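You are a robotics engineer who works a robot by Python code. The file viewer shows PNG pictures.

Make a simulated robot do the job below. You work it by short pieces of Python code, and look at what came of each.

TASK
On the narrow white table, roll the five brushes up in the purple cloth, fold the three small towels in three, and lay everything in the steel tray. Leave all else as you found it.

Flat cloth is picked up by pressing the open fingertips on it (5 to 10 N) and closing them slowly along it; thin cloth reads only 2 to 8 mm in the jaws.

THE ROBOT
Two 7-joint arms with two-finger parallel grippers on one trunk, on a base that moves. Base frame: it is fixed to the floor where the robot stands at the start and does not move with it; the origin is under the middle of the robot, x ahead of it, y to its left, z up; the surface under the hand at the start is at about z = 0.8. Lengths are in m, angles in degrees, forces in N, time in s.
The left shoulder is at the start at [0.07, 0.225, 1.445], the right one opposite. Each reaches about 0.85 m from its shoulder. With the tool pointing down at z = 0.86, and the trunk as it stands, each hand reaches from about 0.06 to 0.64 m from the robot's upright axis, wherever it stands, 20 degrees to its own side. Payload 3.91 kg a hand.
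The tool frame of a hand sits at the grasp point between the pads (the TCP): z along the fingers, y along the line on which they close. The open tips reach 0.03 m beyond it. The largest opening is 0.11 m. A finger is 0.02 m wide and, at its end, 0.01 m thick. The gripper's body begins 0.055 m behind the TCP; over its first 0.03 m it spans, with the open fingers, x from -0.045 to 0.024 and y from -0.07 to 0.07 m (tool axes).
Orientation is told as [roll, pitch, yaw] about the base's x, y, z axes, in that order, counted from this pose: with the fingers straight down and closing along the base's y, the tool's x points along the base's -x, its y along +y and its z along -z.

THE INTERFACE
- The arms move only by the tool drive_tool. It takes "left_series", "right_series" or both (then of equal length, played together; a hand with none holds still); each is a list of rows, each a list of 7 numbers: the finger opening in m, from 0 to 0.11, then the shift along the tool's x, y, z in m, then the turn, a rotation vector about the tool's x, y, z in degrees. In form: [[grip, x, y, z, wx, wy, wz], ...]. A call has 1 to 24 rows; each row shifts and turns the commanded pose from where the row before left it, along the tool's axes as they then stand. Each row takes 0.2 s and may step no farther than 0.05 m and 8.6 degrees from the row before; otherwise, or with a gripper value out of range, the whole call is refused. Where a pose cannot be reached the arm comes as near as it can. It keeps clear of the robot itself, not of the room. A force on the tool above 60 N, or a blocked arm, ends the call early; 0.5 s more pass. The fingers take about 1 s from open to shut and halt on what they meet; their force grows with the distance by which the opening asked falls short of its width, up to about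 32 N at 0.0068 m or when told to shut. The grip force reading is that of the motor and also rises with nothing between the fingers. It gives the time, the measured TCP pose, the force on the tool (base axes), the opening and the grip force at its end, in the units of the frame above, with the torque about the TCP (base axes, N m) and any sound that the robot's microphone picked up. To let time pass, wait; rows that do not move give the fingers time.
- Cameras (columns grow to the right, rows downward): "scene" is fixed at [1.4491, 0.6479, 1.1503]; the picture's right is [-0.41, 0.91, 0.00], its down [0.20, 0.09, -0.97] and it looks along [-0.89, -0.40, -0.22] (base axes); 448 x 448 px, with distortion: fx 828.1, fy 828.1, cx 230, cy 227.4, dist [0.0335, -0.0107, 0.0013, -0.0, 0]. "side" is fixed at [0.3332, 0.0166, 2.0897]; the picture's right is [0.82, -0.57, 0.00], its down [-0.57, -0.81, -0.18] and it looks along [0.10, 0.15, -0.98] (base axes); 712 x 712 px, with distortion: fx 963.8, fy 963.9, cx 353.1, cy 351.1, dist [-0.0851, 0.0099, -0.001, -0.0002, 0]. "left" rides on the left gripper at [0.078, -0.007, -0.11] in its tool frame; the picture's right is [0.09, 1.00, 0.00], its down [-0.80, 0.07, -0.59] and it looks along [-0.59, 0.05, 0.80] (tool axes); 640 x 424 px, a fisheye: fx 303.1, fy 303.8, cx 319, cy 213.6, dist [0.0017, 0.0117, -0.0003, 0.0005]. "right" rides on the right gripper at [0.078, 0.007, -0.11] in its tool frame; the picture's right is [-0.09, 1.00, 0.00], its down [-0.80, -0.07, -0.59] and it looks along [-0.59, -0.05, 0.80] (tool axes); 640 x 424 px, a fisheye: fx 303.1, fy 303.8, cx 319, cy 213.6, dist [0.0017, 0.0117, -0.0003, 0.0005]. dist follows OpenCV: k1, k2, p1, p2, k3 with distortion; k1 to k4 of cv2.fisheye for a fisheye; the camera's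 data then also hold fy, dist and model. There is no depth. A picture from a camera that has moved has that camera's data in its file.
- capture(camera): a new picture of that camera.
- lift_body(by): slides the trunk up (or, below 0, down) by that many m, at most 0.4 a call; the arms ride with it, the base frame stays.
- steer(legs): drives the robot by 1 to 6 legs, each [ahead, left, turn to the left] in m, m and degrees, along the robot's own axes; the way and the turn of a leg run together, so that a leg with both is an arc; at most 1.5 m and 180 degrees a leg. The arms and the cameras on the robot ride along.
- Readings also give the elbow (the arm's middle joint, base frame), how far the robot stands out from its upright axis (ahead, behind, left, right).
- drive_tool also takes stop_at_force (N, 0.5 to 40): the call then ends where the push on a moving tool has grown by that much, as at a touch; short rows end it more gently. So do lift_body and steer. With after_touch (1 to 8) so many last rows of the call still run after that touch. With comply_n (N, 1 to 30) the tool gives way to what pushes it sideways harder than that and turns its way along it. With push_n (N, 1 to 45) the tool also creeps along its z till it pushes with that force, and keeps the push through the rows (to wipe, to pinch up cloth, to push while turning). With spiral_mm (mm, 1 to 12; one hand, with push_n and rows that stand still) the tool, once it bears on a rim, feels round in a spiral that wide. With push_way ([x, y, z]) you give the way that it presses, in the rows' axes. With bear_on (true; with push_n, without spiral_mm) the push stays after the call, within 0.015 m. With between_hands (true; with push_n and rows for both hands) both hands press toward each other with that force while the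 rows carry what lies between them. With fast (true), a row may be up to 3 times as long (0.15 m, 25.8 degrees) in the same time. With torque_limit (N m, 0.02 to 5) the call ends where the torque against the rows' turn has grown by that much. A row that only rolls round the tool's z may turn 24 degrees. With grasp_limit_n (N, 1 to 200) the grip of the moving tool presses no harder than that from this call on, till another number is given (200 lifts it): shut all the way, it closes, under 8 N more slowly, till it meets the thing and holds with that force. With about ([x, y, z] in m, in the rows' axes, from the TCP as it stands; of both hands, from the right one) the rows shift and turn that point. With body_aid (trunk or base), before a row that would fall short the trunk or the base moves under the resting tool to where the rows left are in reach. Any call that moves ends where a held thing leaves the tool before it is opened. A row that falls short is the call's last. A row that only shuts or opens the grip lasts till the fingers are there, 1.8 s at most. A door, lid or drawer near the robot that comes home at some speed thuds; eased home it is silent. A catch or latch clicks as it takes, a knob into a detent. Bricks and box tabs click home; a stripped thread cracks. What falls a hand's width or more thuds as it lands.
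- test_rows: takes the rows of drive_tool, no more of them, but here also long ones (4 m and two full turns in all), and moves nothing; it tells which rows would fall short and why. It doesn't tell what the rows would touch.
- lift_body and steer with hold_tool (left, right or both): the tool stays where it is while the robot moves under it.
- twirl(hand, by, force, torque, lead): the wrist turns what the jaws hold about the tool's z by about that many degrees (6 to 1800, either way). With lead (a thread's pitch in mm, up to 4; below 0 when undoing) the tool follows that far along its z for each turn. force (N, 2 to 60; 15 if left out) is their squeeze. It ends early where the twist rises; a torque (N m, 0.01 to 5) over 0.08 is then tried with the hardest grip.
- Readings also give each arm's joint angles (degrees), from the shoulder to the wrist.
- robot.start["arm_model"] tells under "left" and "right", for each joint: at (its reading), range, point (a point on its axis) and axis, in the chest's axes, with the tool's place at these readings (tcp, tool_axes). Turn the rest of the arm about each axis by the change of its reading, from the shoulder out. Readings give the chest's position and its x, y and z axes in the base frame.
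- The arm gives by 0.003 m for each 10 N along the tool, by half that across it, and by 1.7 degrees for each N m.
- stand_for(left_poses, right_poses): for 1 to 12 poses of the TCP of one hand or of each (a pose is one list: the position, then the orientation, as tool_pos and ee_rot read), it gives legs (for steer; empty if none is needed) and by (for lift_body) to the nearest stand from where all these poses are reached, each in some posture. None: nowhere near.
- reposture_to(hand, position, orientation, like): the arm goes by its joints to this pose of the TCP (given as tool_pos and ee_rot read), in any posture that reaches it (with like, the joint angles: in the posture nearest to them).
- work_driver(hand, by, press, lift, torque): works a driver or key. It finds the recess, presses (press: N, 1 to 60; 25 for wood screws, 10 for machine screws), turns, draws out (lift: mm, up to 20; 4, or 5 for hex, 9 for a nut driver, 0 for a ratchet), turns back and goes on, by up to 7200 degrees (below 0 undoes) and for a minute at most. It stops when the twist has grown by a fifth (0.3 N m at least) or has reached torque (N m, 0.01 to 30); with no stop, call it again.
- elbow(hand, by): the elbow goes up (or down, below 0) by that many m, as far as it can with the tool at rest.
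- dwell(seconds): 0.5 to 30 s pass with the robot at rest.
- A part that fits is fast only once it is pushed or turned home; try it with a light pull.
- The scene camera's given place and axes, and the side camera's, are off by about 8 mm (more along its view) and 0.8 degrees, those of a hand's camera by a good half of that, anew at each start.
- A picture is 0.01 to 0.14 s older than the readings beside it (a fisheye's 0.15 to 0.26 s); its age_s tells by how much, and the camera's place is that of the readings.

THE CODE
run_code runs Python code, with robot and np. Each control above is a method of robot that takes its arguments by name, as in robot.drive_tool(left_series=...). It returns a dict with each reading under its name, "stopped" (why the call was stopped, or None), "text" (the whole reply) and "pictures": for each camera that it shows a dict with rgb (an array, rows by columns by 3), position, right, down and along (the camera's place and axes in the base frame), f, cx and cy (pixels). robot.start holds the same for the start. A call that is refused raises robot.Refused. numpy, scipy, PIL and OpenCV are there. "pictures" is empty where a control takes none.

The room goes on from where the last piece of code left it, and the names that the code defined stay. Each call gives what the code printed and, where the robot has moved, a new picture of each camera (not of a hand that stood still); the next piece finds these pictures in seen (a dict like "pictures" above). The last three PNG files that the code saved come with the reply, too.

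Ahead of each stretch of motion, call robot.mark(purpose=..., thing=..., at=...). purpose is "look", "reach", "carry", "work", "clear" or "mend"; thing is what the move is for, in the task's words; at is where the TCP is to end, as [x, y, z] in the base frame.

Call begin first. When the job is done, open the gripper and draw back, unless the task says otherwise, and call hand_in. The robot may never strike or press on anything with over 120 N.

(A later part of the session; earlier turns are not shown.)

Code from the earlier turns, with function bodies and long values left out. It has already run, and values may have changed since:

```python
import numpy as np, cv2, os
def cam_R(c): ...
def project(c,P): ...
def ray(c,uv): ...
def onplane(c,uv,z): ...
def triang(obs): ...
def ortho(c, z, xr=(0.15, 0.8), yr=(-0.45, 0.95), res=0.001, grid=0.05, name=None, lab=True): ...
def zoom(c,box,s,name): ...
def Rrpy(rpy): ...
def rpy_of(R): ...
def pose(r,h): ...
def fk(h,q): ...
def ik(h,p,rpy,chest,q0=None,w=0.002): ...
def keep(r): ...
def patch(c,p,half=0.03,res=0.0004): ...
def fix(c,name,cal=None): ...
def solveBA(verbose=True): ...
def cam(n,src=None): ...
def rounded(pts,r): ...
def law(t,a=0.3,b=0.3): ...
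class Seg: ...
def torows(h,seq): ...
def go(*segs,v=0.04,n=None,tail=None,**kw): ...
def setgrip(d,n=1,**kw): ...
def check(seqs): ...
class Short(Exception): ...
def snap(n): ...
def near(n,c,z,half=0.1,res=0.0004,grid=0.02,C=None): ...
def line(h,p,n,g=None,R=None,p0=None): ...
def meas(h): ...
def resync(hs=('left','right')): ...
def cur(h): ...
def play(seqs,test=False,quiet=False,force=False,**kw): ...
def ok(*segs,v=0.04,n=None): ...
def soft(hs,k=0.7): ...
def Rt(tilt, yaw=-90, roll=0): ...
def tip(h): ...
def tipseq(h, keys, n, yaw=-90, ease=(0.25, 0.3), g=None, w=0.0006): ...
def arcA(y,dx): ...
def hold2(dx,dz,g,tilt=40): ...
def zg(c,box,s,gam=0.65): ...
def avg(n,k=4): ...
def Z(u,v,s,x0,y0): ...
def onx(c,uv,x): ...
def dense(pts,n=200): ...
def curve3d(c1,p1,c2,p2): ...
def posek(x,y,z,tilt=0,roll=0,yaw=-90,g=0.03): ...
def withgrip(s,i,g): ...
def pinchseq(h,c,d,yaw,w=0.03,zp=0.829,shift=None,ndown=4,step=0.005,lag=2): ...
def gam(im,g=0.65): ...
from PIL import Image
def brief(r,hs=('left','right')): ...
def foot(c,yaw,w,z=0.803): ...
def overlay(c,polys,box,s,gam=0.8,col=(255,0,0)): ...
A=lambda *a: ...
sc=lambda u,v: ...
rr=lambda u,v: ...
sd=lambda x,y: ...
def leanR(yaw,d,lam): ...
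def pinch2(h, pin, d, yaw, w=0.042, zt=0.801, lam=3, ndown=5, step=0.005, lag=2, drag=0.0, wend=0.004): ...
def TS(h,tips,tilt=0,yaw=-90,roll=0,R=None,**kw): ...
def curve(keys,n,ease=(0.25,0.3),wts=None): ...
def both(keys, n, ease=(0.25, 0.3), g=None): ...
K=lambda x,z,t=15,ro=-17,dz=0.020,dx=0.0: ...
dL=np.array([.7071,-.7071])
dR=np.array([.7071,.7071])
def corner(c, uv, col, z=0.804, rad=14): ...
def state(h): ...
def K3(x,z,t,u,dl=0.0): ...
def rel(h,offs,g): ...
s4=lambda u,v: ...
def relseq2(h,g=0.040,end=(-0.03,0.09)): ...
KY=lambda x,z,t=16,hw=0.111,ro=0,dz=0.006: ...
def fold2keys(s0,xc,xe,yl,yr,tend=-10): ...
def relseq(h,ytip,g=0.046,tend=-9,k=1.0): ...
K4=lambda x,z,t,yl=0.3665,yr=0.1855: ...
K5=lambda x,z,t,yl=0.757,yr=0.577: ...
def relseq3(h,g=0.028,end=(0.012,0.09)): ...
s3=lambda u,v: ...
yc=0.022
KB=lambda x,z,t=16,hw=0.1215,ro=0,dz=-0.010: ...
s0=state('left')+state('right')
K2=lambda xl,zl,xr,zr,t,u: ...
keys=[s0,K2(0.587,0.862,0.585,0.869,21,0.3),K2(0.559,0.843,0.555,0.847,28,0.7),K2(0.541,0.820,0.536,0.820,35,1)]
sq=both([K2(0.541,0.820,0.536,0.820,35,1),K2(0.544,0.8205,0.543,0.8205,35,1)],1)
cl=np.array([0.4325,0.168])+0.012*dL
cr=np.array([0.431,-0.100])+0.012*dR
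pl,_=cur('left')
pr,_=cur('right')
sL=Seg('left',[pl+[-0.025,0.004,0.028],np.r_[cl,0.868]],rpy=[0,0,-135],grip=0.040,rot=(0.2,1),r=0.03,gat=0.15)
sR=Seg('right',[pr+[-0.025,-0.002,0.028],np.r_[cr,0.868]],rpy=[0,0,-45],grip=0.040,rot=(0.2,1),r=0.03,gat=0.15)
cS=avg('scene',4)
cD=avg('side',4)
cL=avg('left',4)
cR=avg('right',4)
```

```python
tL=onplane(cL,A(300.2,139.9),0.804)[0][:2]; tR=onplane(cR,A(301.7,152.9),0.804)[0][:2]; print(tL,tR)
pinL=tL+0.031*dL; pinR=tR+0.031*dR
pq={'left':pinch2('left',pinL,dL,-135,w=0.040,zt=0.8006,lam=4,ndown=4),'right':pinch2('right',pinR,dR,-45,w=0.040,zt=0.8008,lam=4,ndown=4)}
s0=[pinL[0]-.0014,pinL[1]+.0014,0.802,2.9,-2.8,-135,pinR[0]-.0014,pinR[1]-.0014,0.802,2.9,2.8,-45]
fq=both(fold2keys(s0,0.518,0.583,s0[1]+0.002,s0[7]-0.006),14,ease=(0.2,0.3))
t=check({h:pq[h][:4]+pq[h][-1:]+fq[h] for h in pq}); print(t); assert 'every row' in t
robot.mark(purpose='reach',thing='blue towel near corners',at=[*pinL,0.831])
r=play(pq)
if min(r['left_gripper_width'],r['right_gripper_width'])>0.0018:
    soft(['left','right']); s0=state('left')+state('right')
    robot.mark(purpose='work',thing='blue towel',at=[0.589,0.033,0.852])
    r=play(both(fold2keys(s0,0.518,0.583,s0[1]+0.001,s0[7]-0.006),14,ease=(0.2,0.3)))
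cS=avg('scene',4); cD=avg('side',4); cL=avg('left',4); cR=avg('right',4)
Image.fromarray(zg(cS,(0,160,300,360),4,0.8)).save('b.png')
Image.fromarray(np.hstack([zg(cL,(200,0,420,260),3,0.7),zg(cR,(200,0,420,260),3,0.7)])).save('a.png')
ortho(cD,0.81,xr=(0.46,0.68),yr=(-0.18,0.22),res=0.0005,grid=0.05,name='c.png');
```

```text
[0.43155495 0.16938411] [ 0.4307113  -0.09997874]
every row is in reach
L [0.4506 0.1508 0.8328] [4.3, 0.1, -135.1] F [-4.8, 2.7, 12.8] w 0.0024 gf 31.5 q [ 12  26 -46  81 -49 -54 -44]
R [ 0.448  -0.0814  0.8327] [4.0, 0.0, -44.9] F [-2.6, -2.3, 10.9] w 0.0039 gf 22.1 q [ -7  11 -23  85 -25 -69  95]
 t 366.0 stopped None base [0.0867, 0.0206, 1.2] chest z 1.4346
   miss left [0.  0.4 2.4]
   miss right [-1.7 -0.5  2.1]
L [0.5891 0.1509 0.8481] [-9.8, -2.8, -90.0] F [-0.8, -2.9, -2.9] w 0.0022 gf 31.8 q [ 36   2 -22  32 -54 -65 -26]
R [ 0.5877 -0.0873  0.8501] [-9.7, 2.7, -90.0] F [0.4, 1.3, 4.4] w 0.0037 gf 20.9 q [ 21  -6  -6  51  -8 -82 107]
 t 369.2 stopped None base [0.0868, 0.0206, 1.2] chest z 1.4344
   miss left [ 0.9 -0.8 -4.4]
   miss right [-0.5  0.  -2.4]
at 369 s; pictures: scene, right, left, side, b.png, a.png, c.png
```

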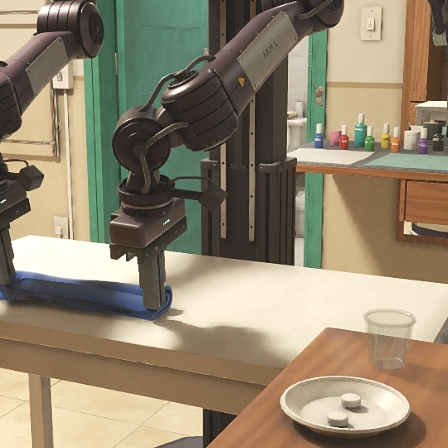

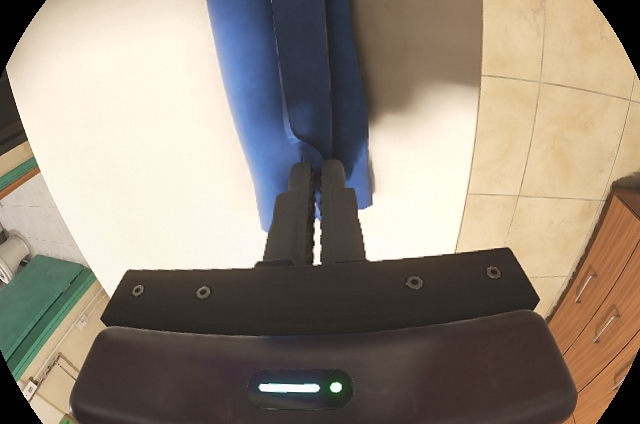

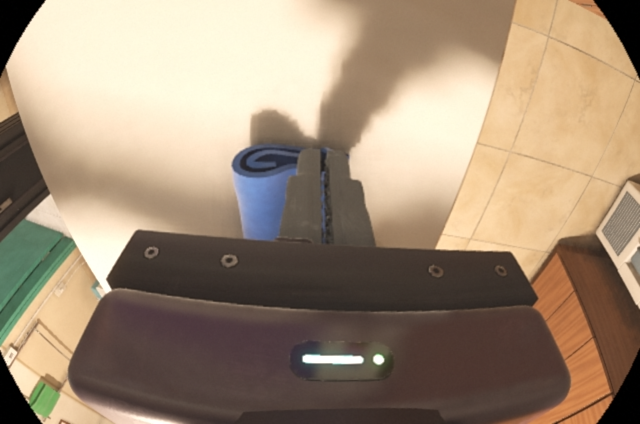

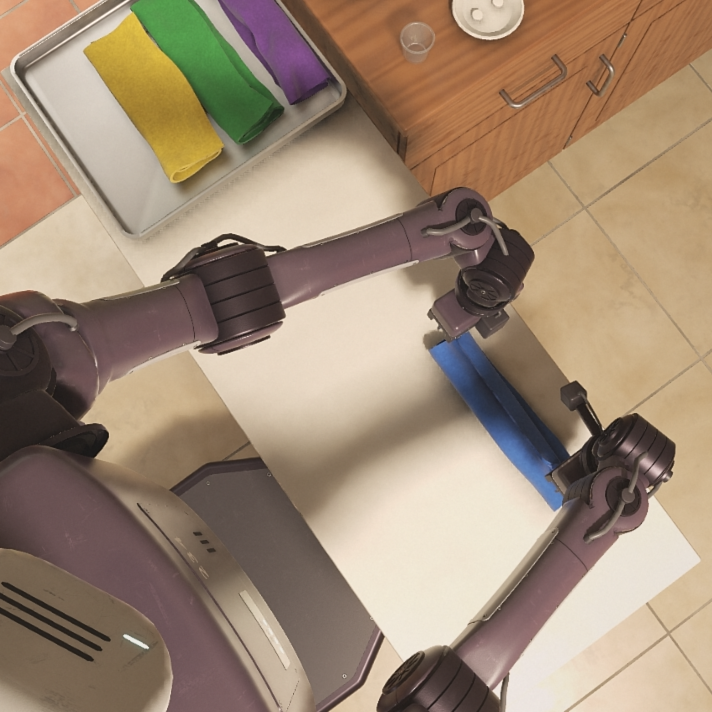

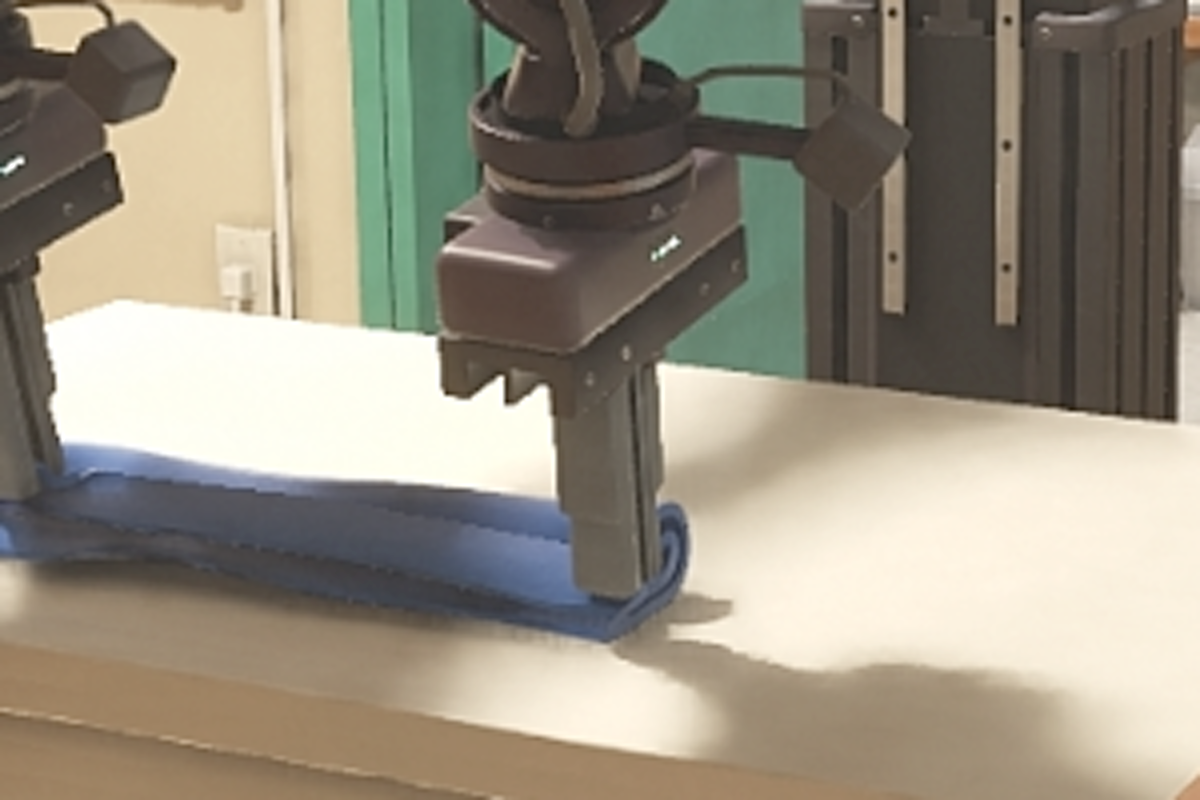

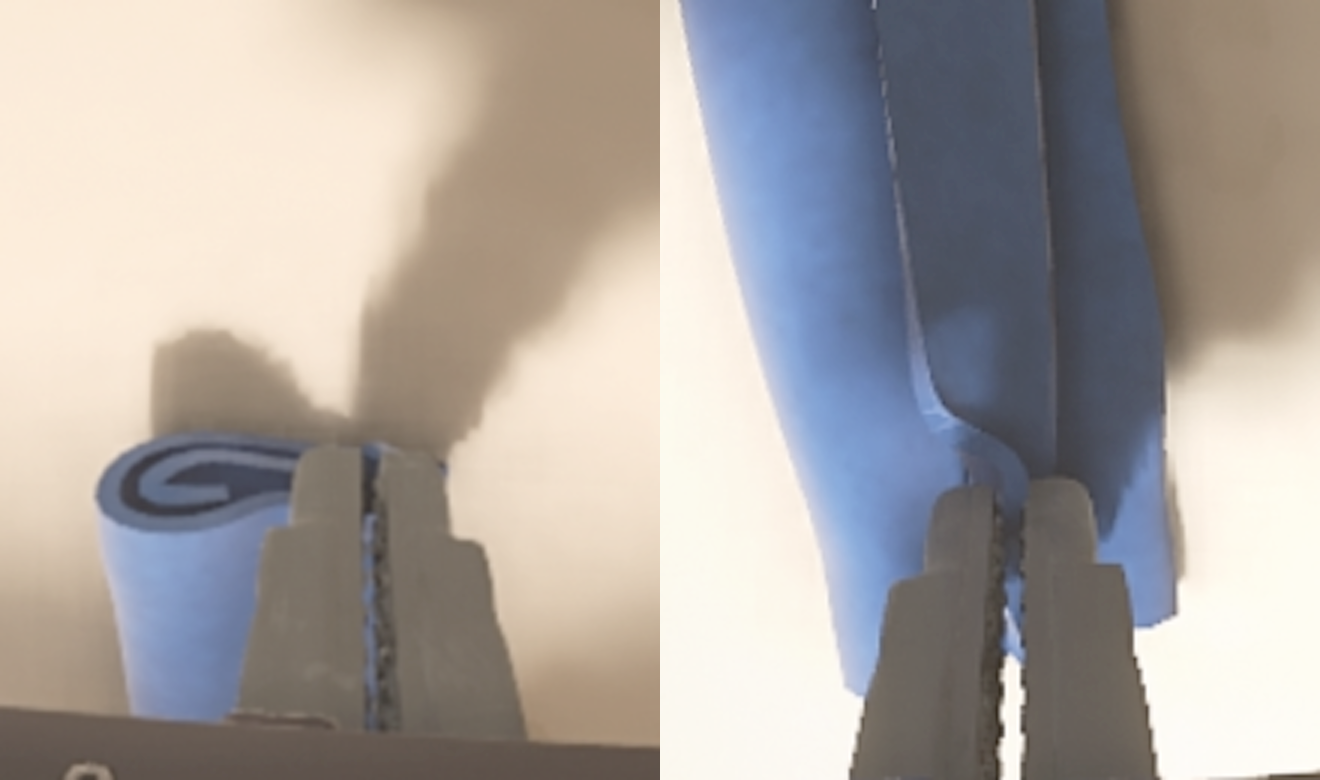

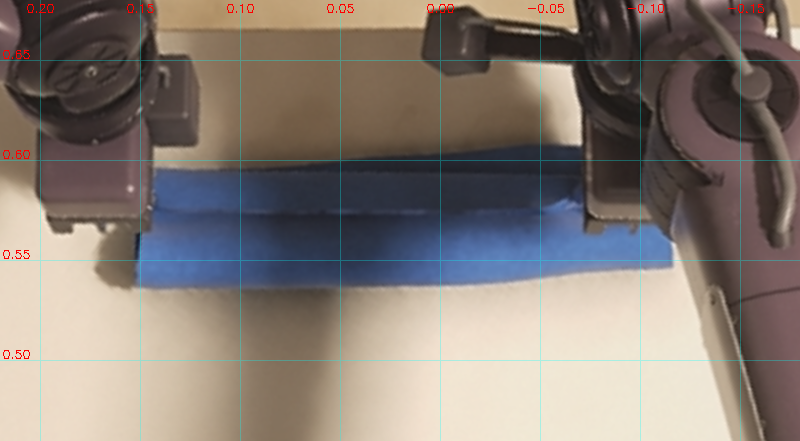

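```python
resync(); s0=state('left')+state('right'); print(np.round(s0,3).tolist())
KM=lambda x,z,t,u,d=0.0:[x,0.1505-d,z,t,-3,-90+42*u, x,-0.0865+d,z,t,3,-90-42*u]
keys=[s0,KM(0.560,0.840,-11,0.3,0.001),KM(0.535,0.851,-13,0.7,0.002),KM(0.514,0.853,-14,1,0.003)]
sq=both(keys,9); print(check(sq))
robot.mark(purpose='mend',thing='blue towel',at=[0.521,0.032,0.882])
r=play(sq)
cS=avg('scene',4); cD=avg('side',4); cL=avg('left',4); cR=avg('right',4)
Image.fromarray(zg(cS,(0,200,220,350),5,0.6)).save('b.png')
Image.fromarray(np.hstack([zg(cL,(180,0,440,260),3,0.6),zg(cR,(180,0,440,260),3,0.6)])).save('a.png')
ortho(cD,0.81,xr=(0.46,0.68),yr=(-0.18,0.22),res=0.0005,grid=0.05,name='c.png');
```

```text
[0.584, 0.149, 0.819, -9.8, -2.8, -90.0, 0.583, -0.086, 0.821, -9.7, 2.7, -90.0]
every row is in reach
L [0.5205 0.1495 0.8826] [-12.7, 7.4, -49.1] F [-1.7, -1.5, -0.4] w 0.0022 gf 31.9 q [ 17  -4   2  60 -66 -92  17]
R [ 0.522  -0.0855  0.8816] [-12.9, -7.2, -130.7] F [0.3, -0.8, 2.1] w 0.0037 gf 21.0 q [  8  -7 -11  72  14 -94 131]
 t 372.0 stopped None base [0.0868, 0.0206, 1.2] chest z 1.4343
   miss left [-0.8  0.5  0.5]
   miss right [ 0.7 -0.5 -0.5]
at 372 s; pictures: scene, right, left, side, b.png, a.png, c.png
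```

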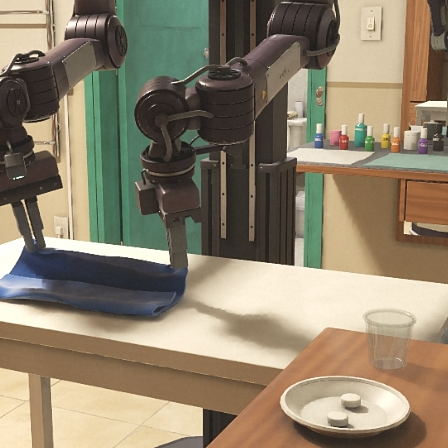

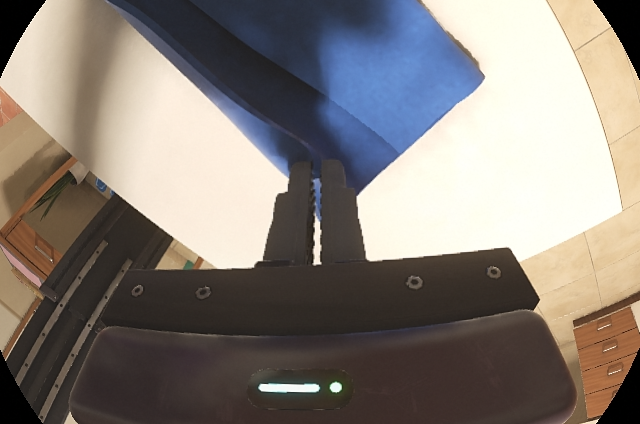

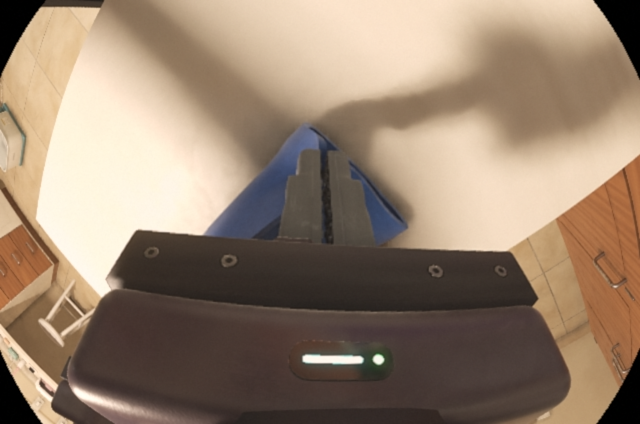

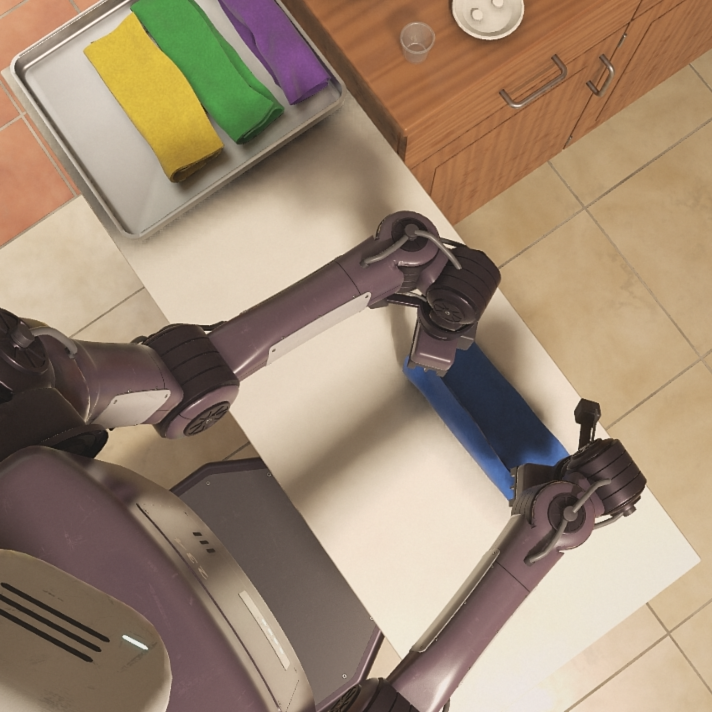

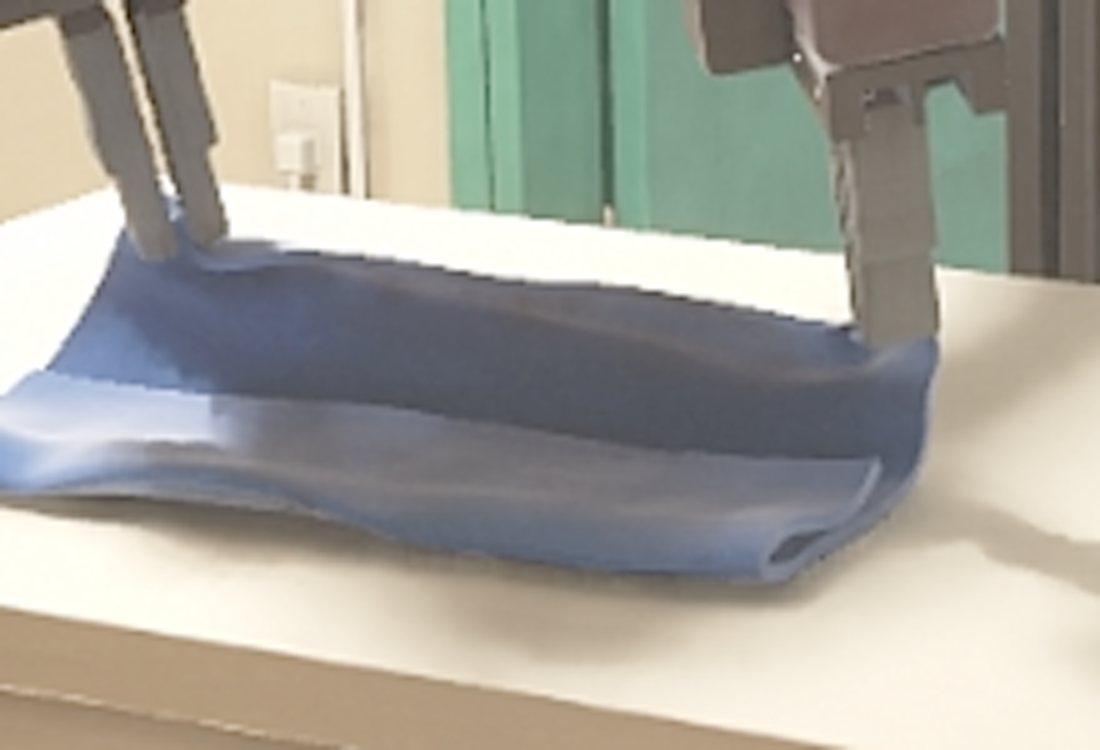

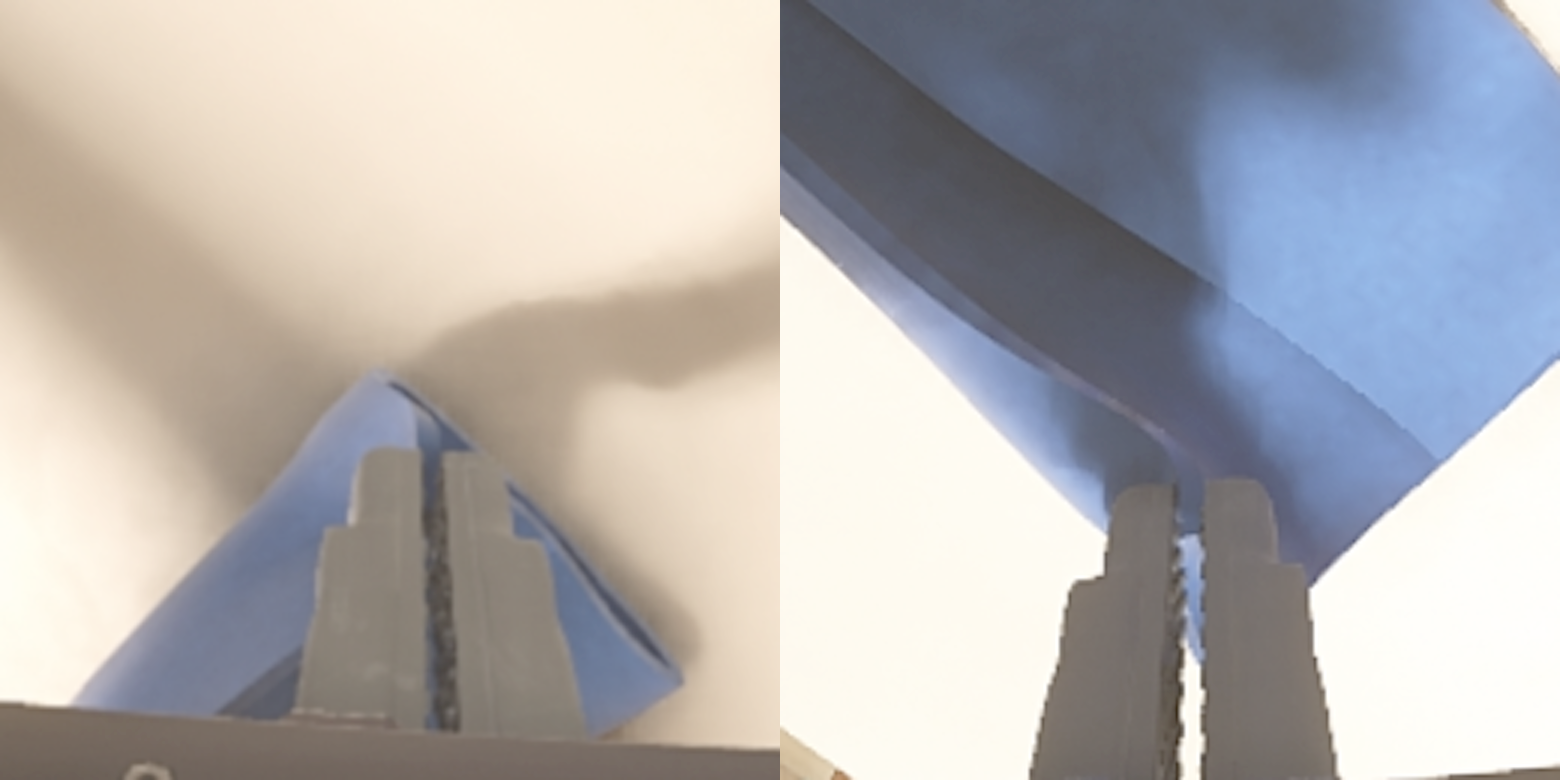

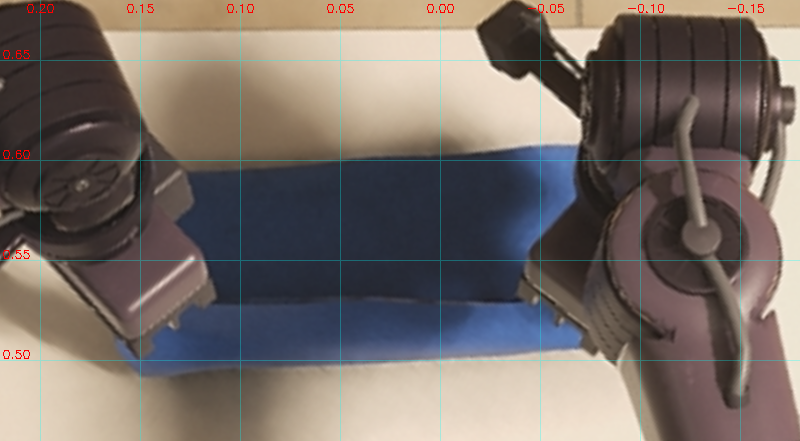

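```python
s0=state('left')+state('right')
keys=[s0,[0.535,0.141,0.846,-13,-3,-50, 0.545,-0.090,0.848,-13,3,-131],[0.551,0.134,0.825,-12,-3,-56, 0.566,-0.096,0.825,-12,3,-120]]
sq=both(keys,7); print(check(sq))
robot.mark(purpose='work',thing='blue towel',at=[0.565,0.02,0.854])
r=play(sq)
cS=avg('scene',4); cD=avg('side',4); cL=avg('left',4); cR=avg('right',4)
Image.fromarray(zg(cS,(0,200,220,350),5,0.6)).save('b.png')
Image.fromarray(np.hstack([zg(cL,(180,0,440,260),3,0.6),zg(cR,(180,0,440,260),3,0.6)])).save('a.png')
ortho(cD,0.812,xr=(0.46,0.68),yr=(-0.18,0.22),res=0.0005,grid=0.05,name='c.png');
```

```text
every row is in reach
L [0.5564 0.1365 0.8553] [-11.9, 4.2, -56.6] F [0.1, -0.9, -2.5] w 0.0022 gf 32.1 q [ 26   0 -13  45 -55 -77   7]
R [ 0.5729 -0.0977  0.8531] [-12.6, -3.5, -119.5] F [-0.5, -0.9, 0.9] w 0.0037 gf 21.0 q [ 19  -8  -5  54   7 -86 122]
 t 373.9 stopped None base [0.0868, 0.0206, 1.2] chest z 1.4343
   miss left [-0.8  1.   1. ]
   miss right [ 0.7 -0.2 -1.2]
at 374 s; pictures: scene, right, left, side, b.png, a.png, c.png
```

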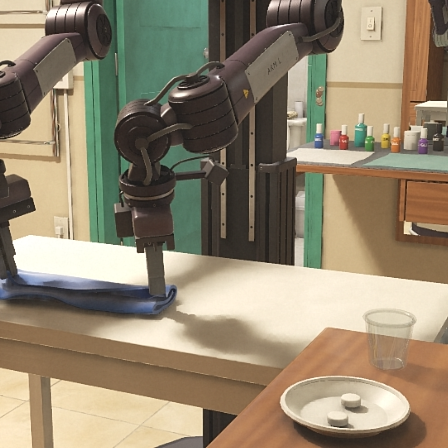

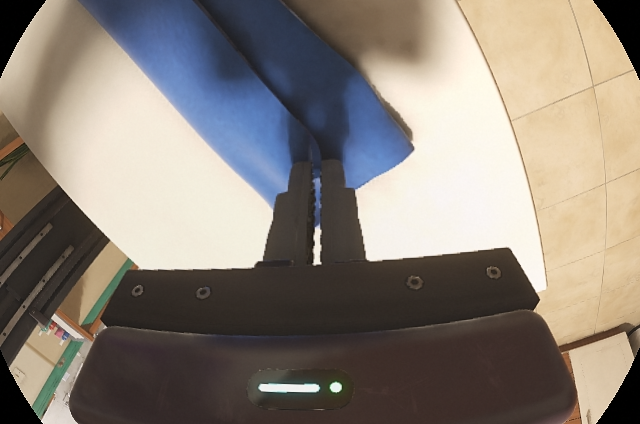

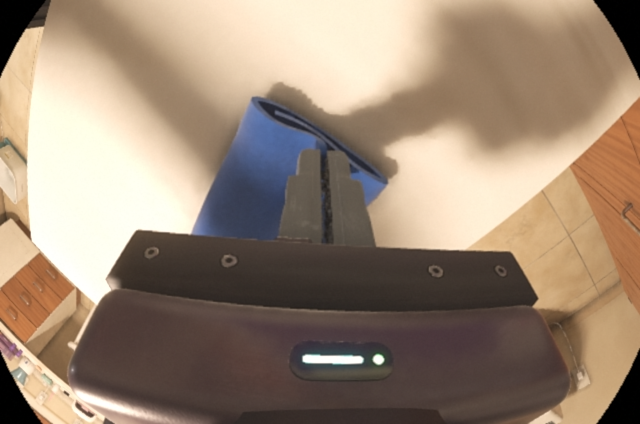

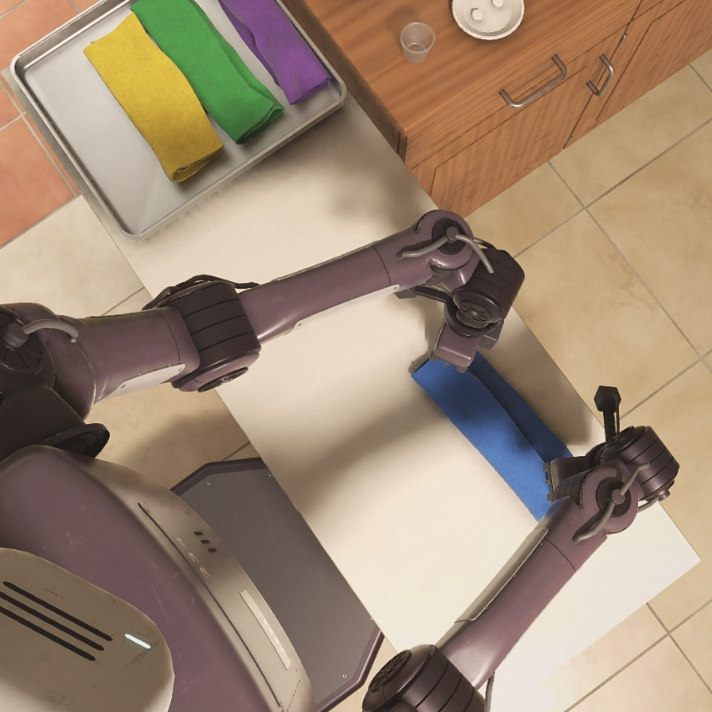

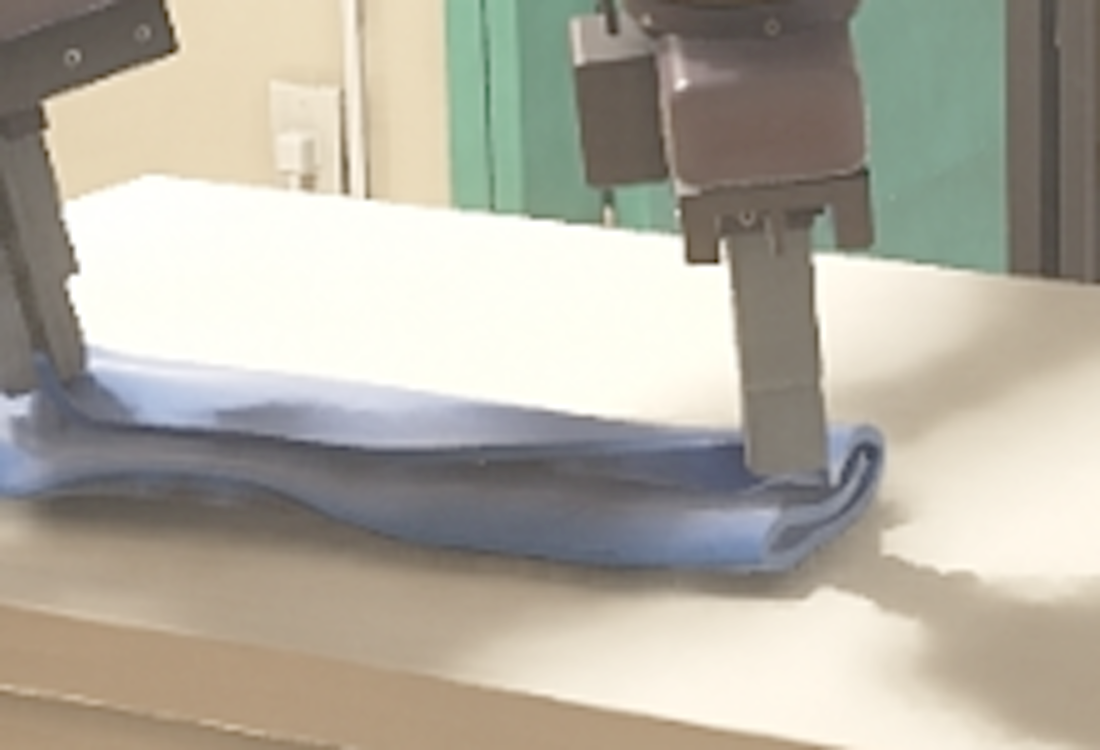

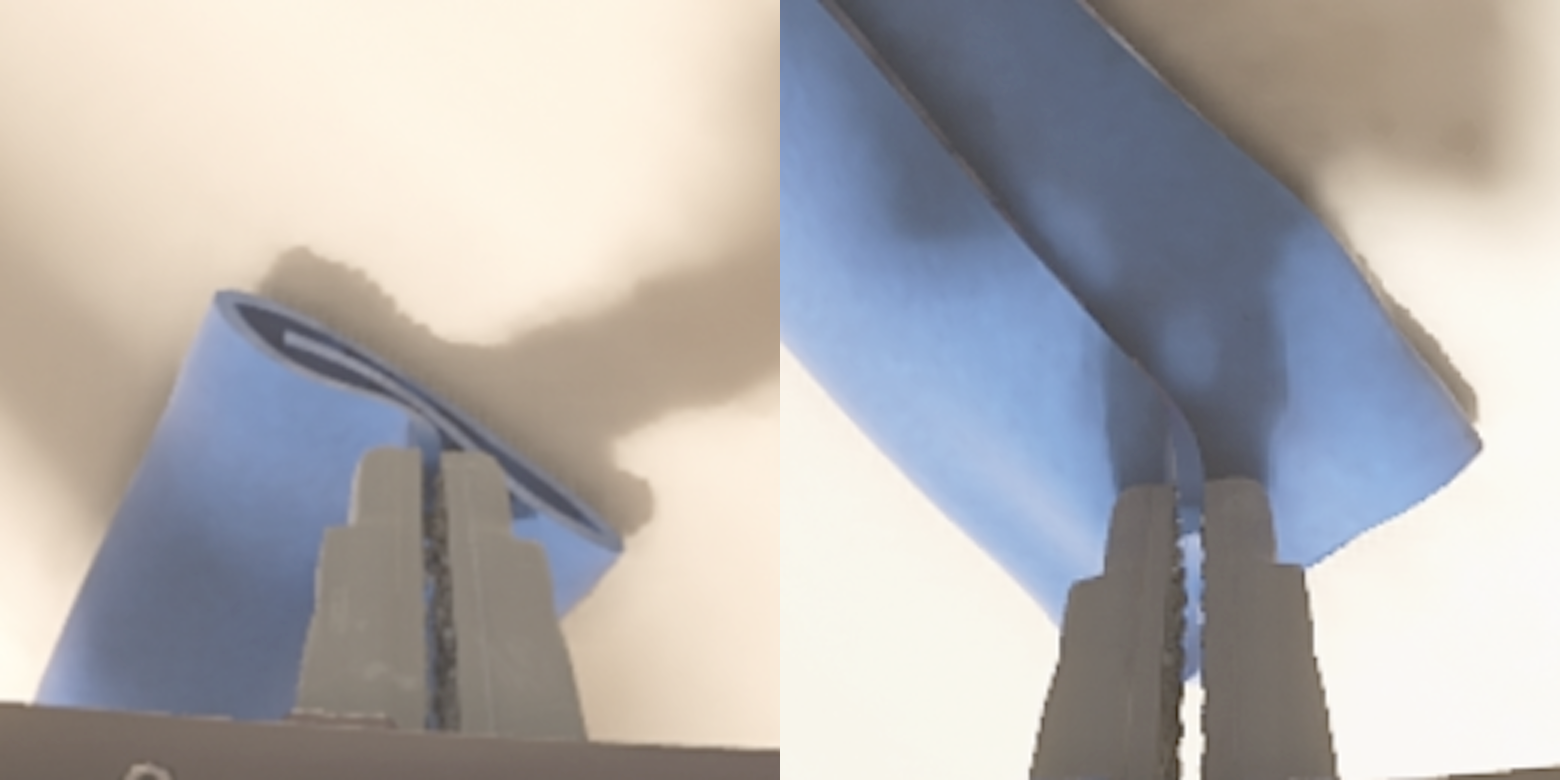

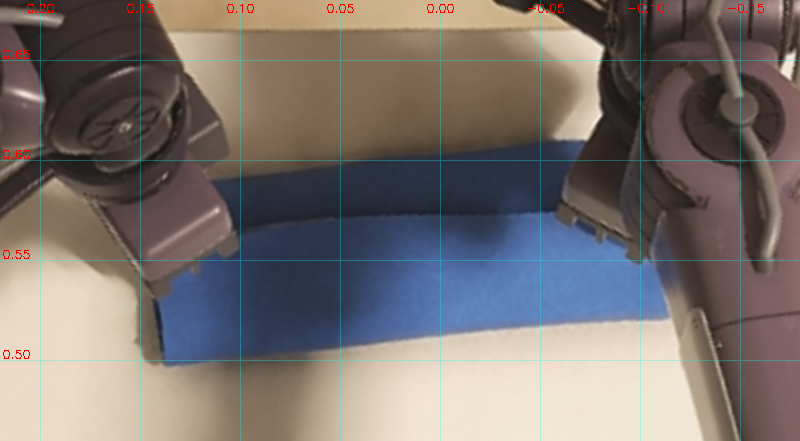

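```python
s0=state('left')+state('right')
keys=[s0,[0.565,0.1355,0.824,-11,-3,-60, 0.582,-0.0945,0.824,-11,3,-114]]
robot.mark(purpose='work',thing='blue towel',at=[0.579,0.02,0.853])
play(both(keys,3),quiet=True)
robot.mark(purpose='clear',thing='blue towel',at=[0.595,0.012,0.883])
def relseq4(h,xt,yt,yaw,g=0.044):
    s=state(h); out=[]; dxe=xt-s[0]
    for dx,dz,u in [(0.0005,0.0003,0),(0.001,0.0006,0),(0.003,0.002,0),(0.007,0.005,0),(0.011,0.013,0.04),(0.014,0.022,0.25),(0.5*0.016+0.5*dxe,0.027,0.5),(dxe,0.030,0.75),(dxe,0.031,0.93),(dxe,0.031,1)]:
        out.append(posek(s[0]+dx,s[1]+(yt-s[1])*u,s[2]+dz,tilt=s[3]+(-9-s[3])*u,roll=s[4]*(1-u),yaw=s[5]+(yaw-s[5])*u,g=g))
    return out
r=play({'left':relseq4('left',0.582,0.103,-84),'right':relseq4('right',0.600,-0.080,-84)})
cS=avg('scene',4); cD=avg('side',4); cL=avg('left',4); cR=avg('right',4)
Image.fromarray(zg(cS,(0,200,220,350),5,0.6)).save('b.png')
Image.fromarray(np.hstack([zg(cL,(200,0,400,260),3,0.6),zg(cR,(200,0,400,260),3,0.6)])).save('a.png')
ortho(cD,0.812,xr=(0.46,0.68),yr=(-0.18,0.22),res=0.0005,grid=0.05,name='c.png');
```

```text
L [0.5868 0.1041 0.8853] [-9.4, 0.9, -83.8] F [1.2, 0.0, -2.7] w 0.0444 gf 0.1 q [ 35  -2 -22  40 -59 -74  -9]
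R [ 0.6055 -0.0813  0.8832] [-9.3, 1.1, -83.9] F [0.0, -0.1, 2.0] w 0.0437 gf 0.0 q [ 24  -5  -9  53 -12 -86 108]
 t 378.1 stopped None base [0.0868, 0.0206, 1.2] chest z 1.4355
   miss left [0.1 1.1 0.7]
   miss right [ 0.8 -1.3 -1.4]
at 378 s; pictures: scene, right, left, side, b.png, a.png, c.png
```

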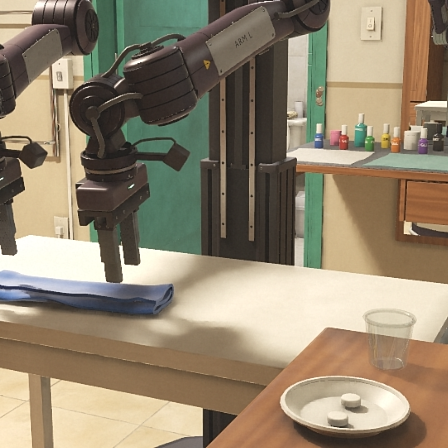

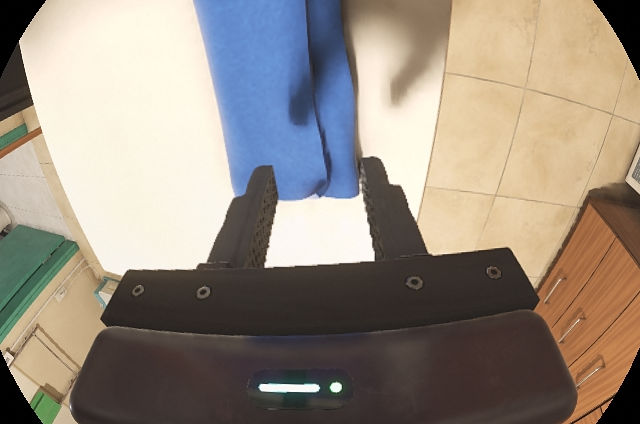

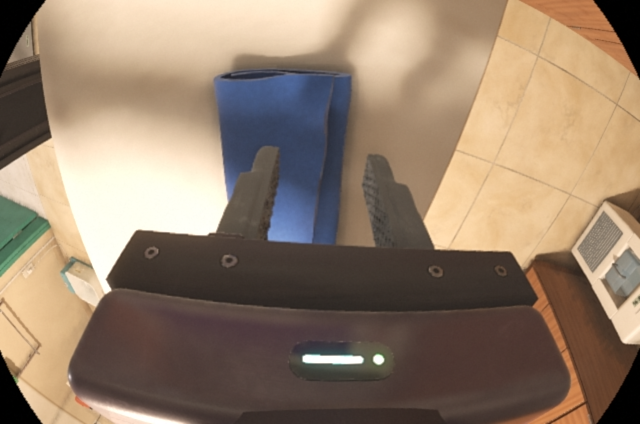

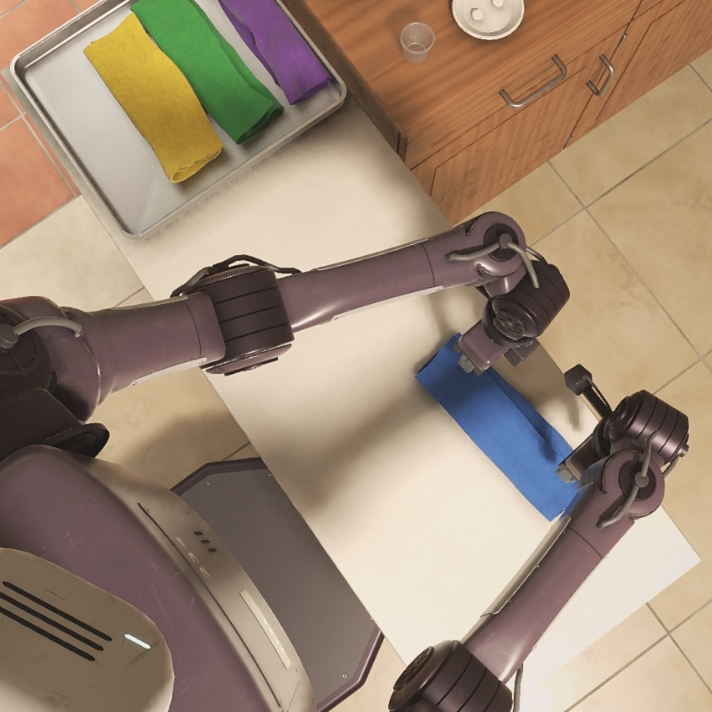

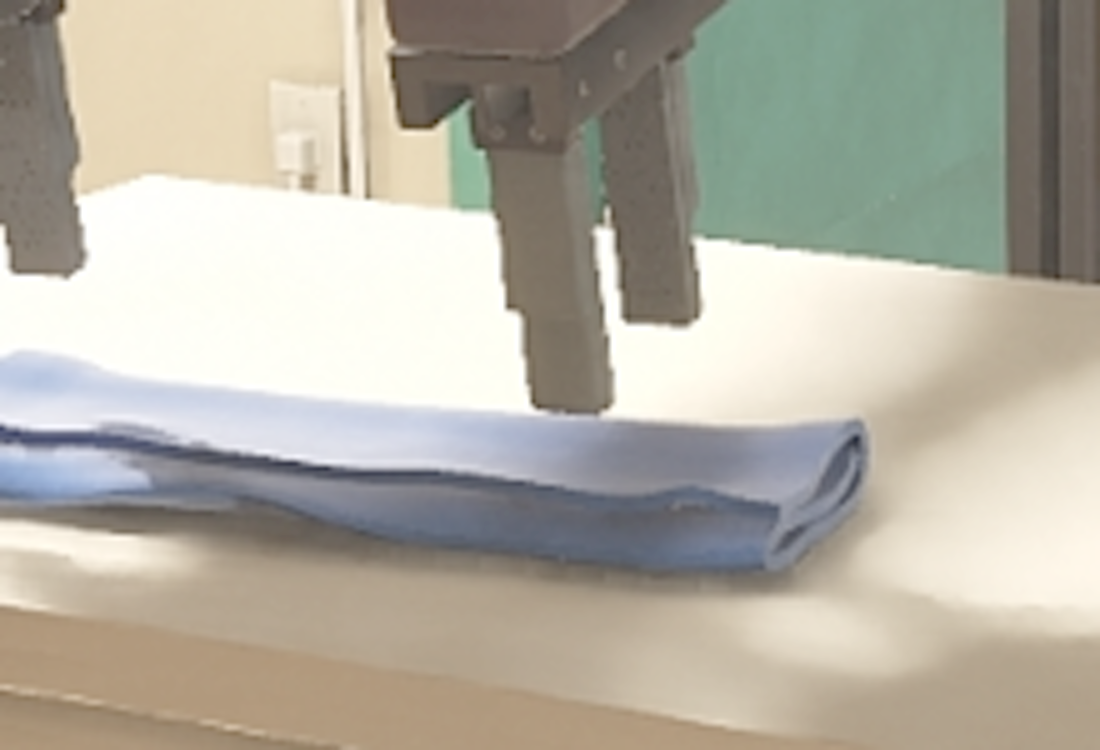

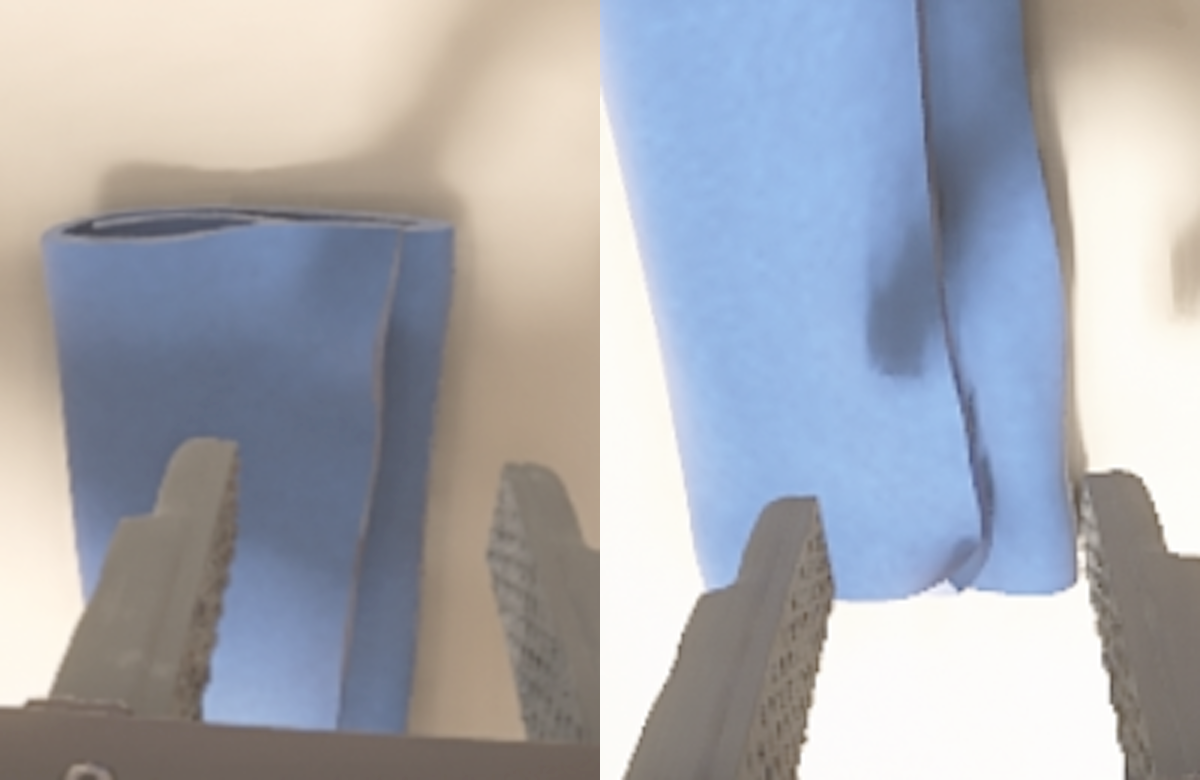

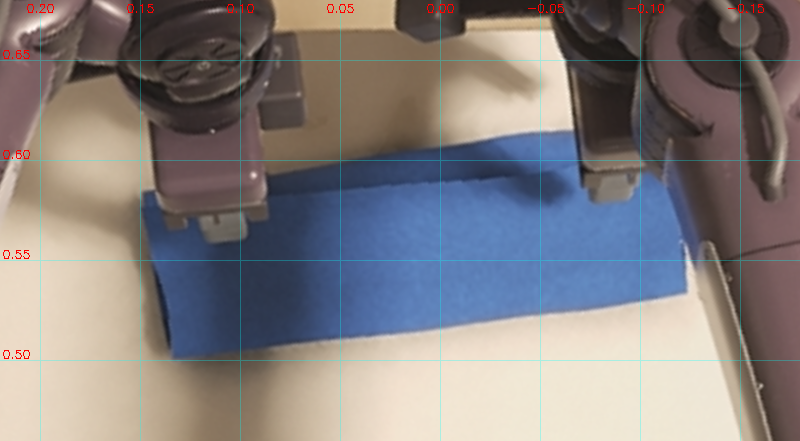

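```python
cR=avg('right',8); cL=avg('left',6)
nL=onplane(cL,np.array([[351,76],[346,130],[339,210]],float),0.81); eL=onplane(cL,np.array([[334,78],[327,130],[317,210]],float),0.818); kL=onplane(cL,np.array([[214,78],[221,130],[226,190]],float),0.812)
nR=onplane(cR,np.array([[343,30],[354,90],[355,140],[359,193]],float),0.81); eR=onplane(cR,np.array([[307,30],[314,90],[323,140],[329,180]],float),0.818); kR=onplane(cR,np.array([[200,30],[214,90],[226,150],[234,193]],float),0.812)
for nme,v in [('nL',nL),('eL',eL),('kL',kL),('nR',nR),('eR',eR),('kR',kR)]: print(nme,v[:,:2].round(3).tolist())
Image.fromarray(zg(cR,(270,130,380,220),10,0.7)).save('a.png')
```

```text
nL [[0.584, 0.146], [0.589, 0.111], [0.599, 0.048]]
eL [[0.575, 0.144], [0.577, 0.111], [0.583, 0.049]]
kL [[0.495, 0.128], [0.503, 0.091], [0.509, 0.041]]
nR [[0.605, -0.009], [0.613, -0.044], [0.616, -0.077], [0.622, -0.116]]
eR [[0.587, -0.009], [0.591, -0.044], [0.597, -0.076], [0.601, -0.104]]
kR [[0.517, -0.005], [0.523, -0.046], [0.526, -0.09], [0.528, -0.126]]
at 378 s; pictures: a.png
```

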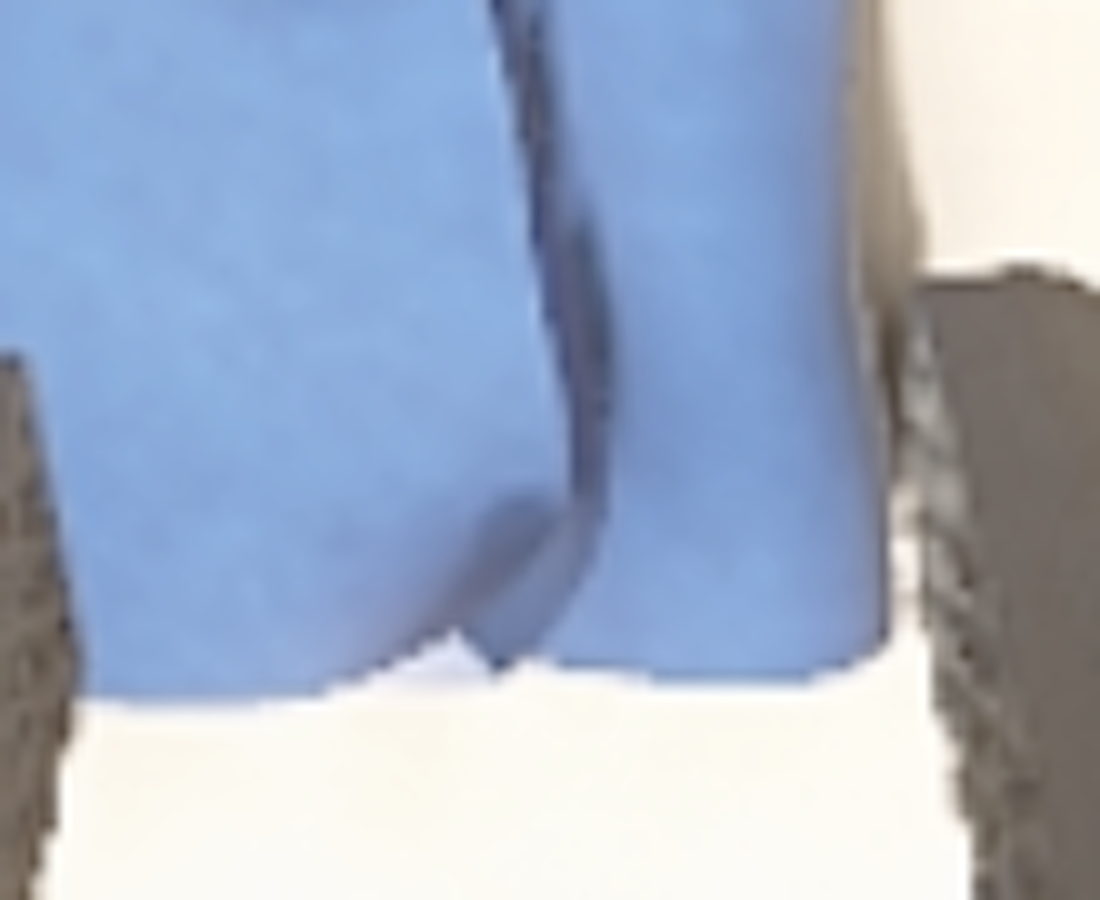

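```python
db=np.array([-np.sin(np.radians(83)),-np.cos(np.radians(83))])
sq={'left':pinch2('left',[0.555,0.099],db,-83,w=0.046,zt=0.8054,lam=9,ndown=4,wend=0.009),'right':pinch2('right',[0.5765,-0.084],db,-83,w=0.048,zt=0.8054,lam=9,ndown=4,wend=0.009,step=0.0052)}
print([len(v) for v in sq.values()])
robot.mark(purpose='reach',thing='folded blue towel',at=[0.575,0.008,0.836])
r=play(sq)
cS=avg('scene',4); cL=avg('left',3); cR=avg('right',3)
Image.fromarray(zg(cS,(0,200,220,350),5,0.6)).save('b.png')
Image.fromarray(np.hstack([zg(cL,(200,0,400,260),3,0.6),zg(cR,(200,0,400,260),3,0.6)])).save('a.png')
```

```text
[15, 15]
L [0.5652 0.0999 0.8386] [-9.2, -0.2, -83.0] F [1.1, -0.8, 5.1] w 0.0083 gf 23.5 q [ 33  -1 -28  36 -50 -66 -14]
R [ 0.5894 -0.0821  0.8374] [-9.3, 0.3, -83.1] F [2.2, -0.2, 12.4] w 0.008 gf 24.7 q [ 24  -5 -12  45 -10 -78 106]
 t 382.4 stopped None base [0.0868, 0.0206, 1.2] chest z 1.4356
   miss left [ 1.1 -0.2  4.3]
   miss right [3.8 0.8 3.1]
at 382 s; pictures: scene, right, left, side, b.png, a.png
```

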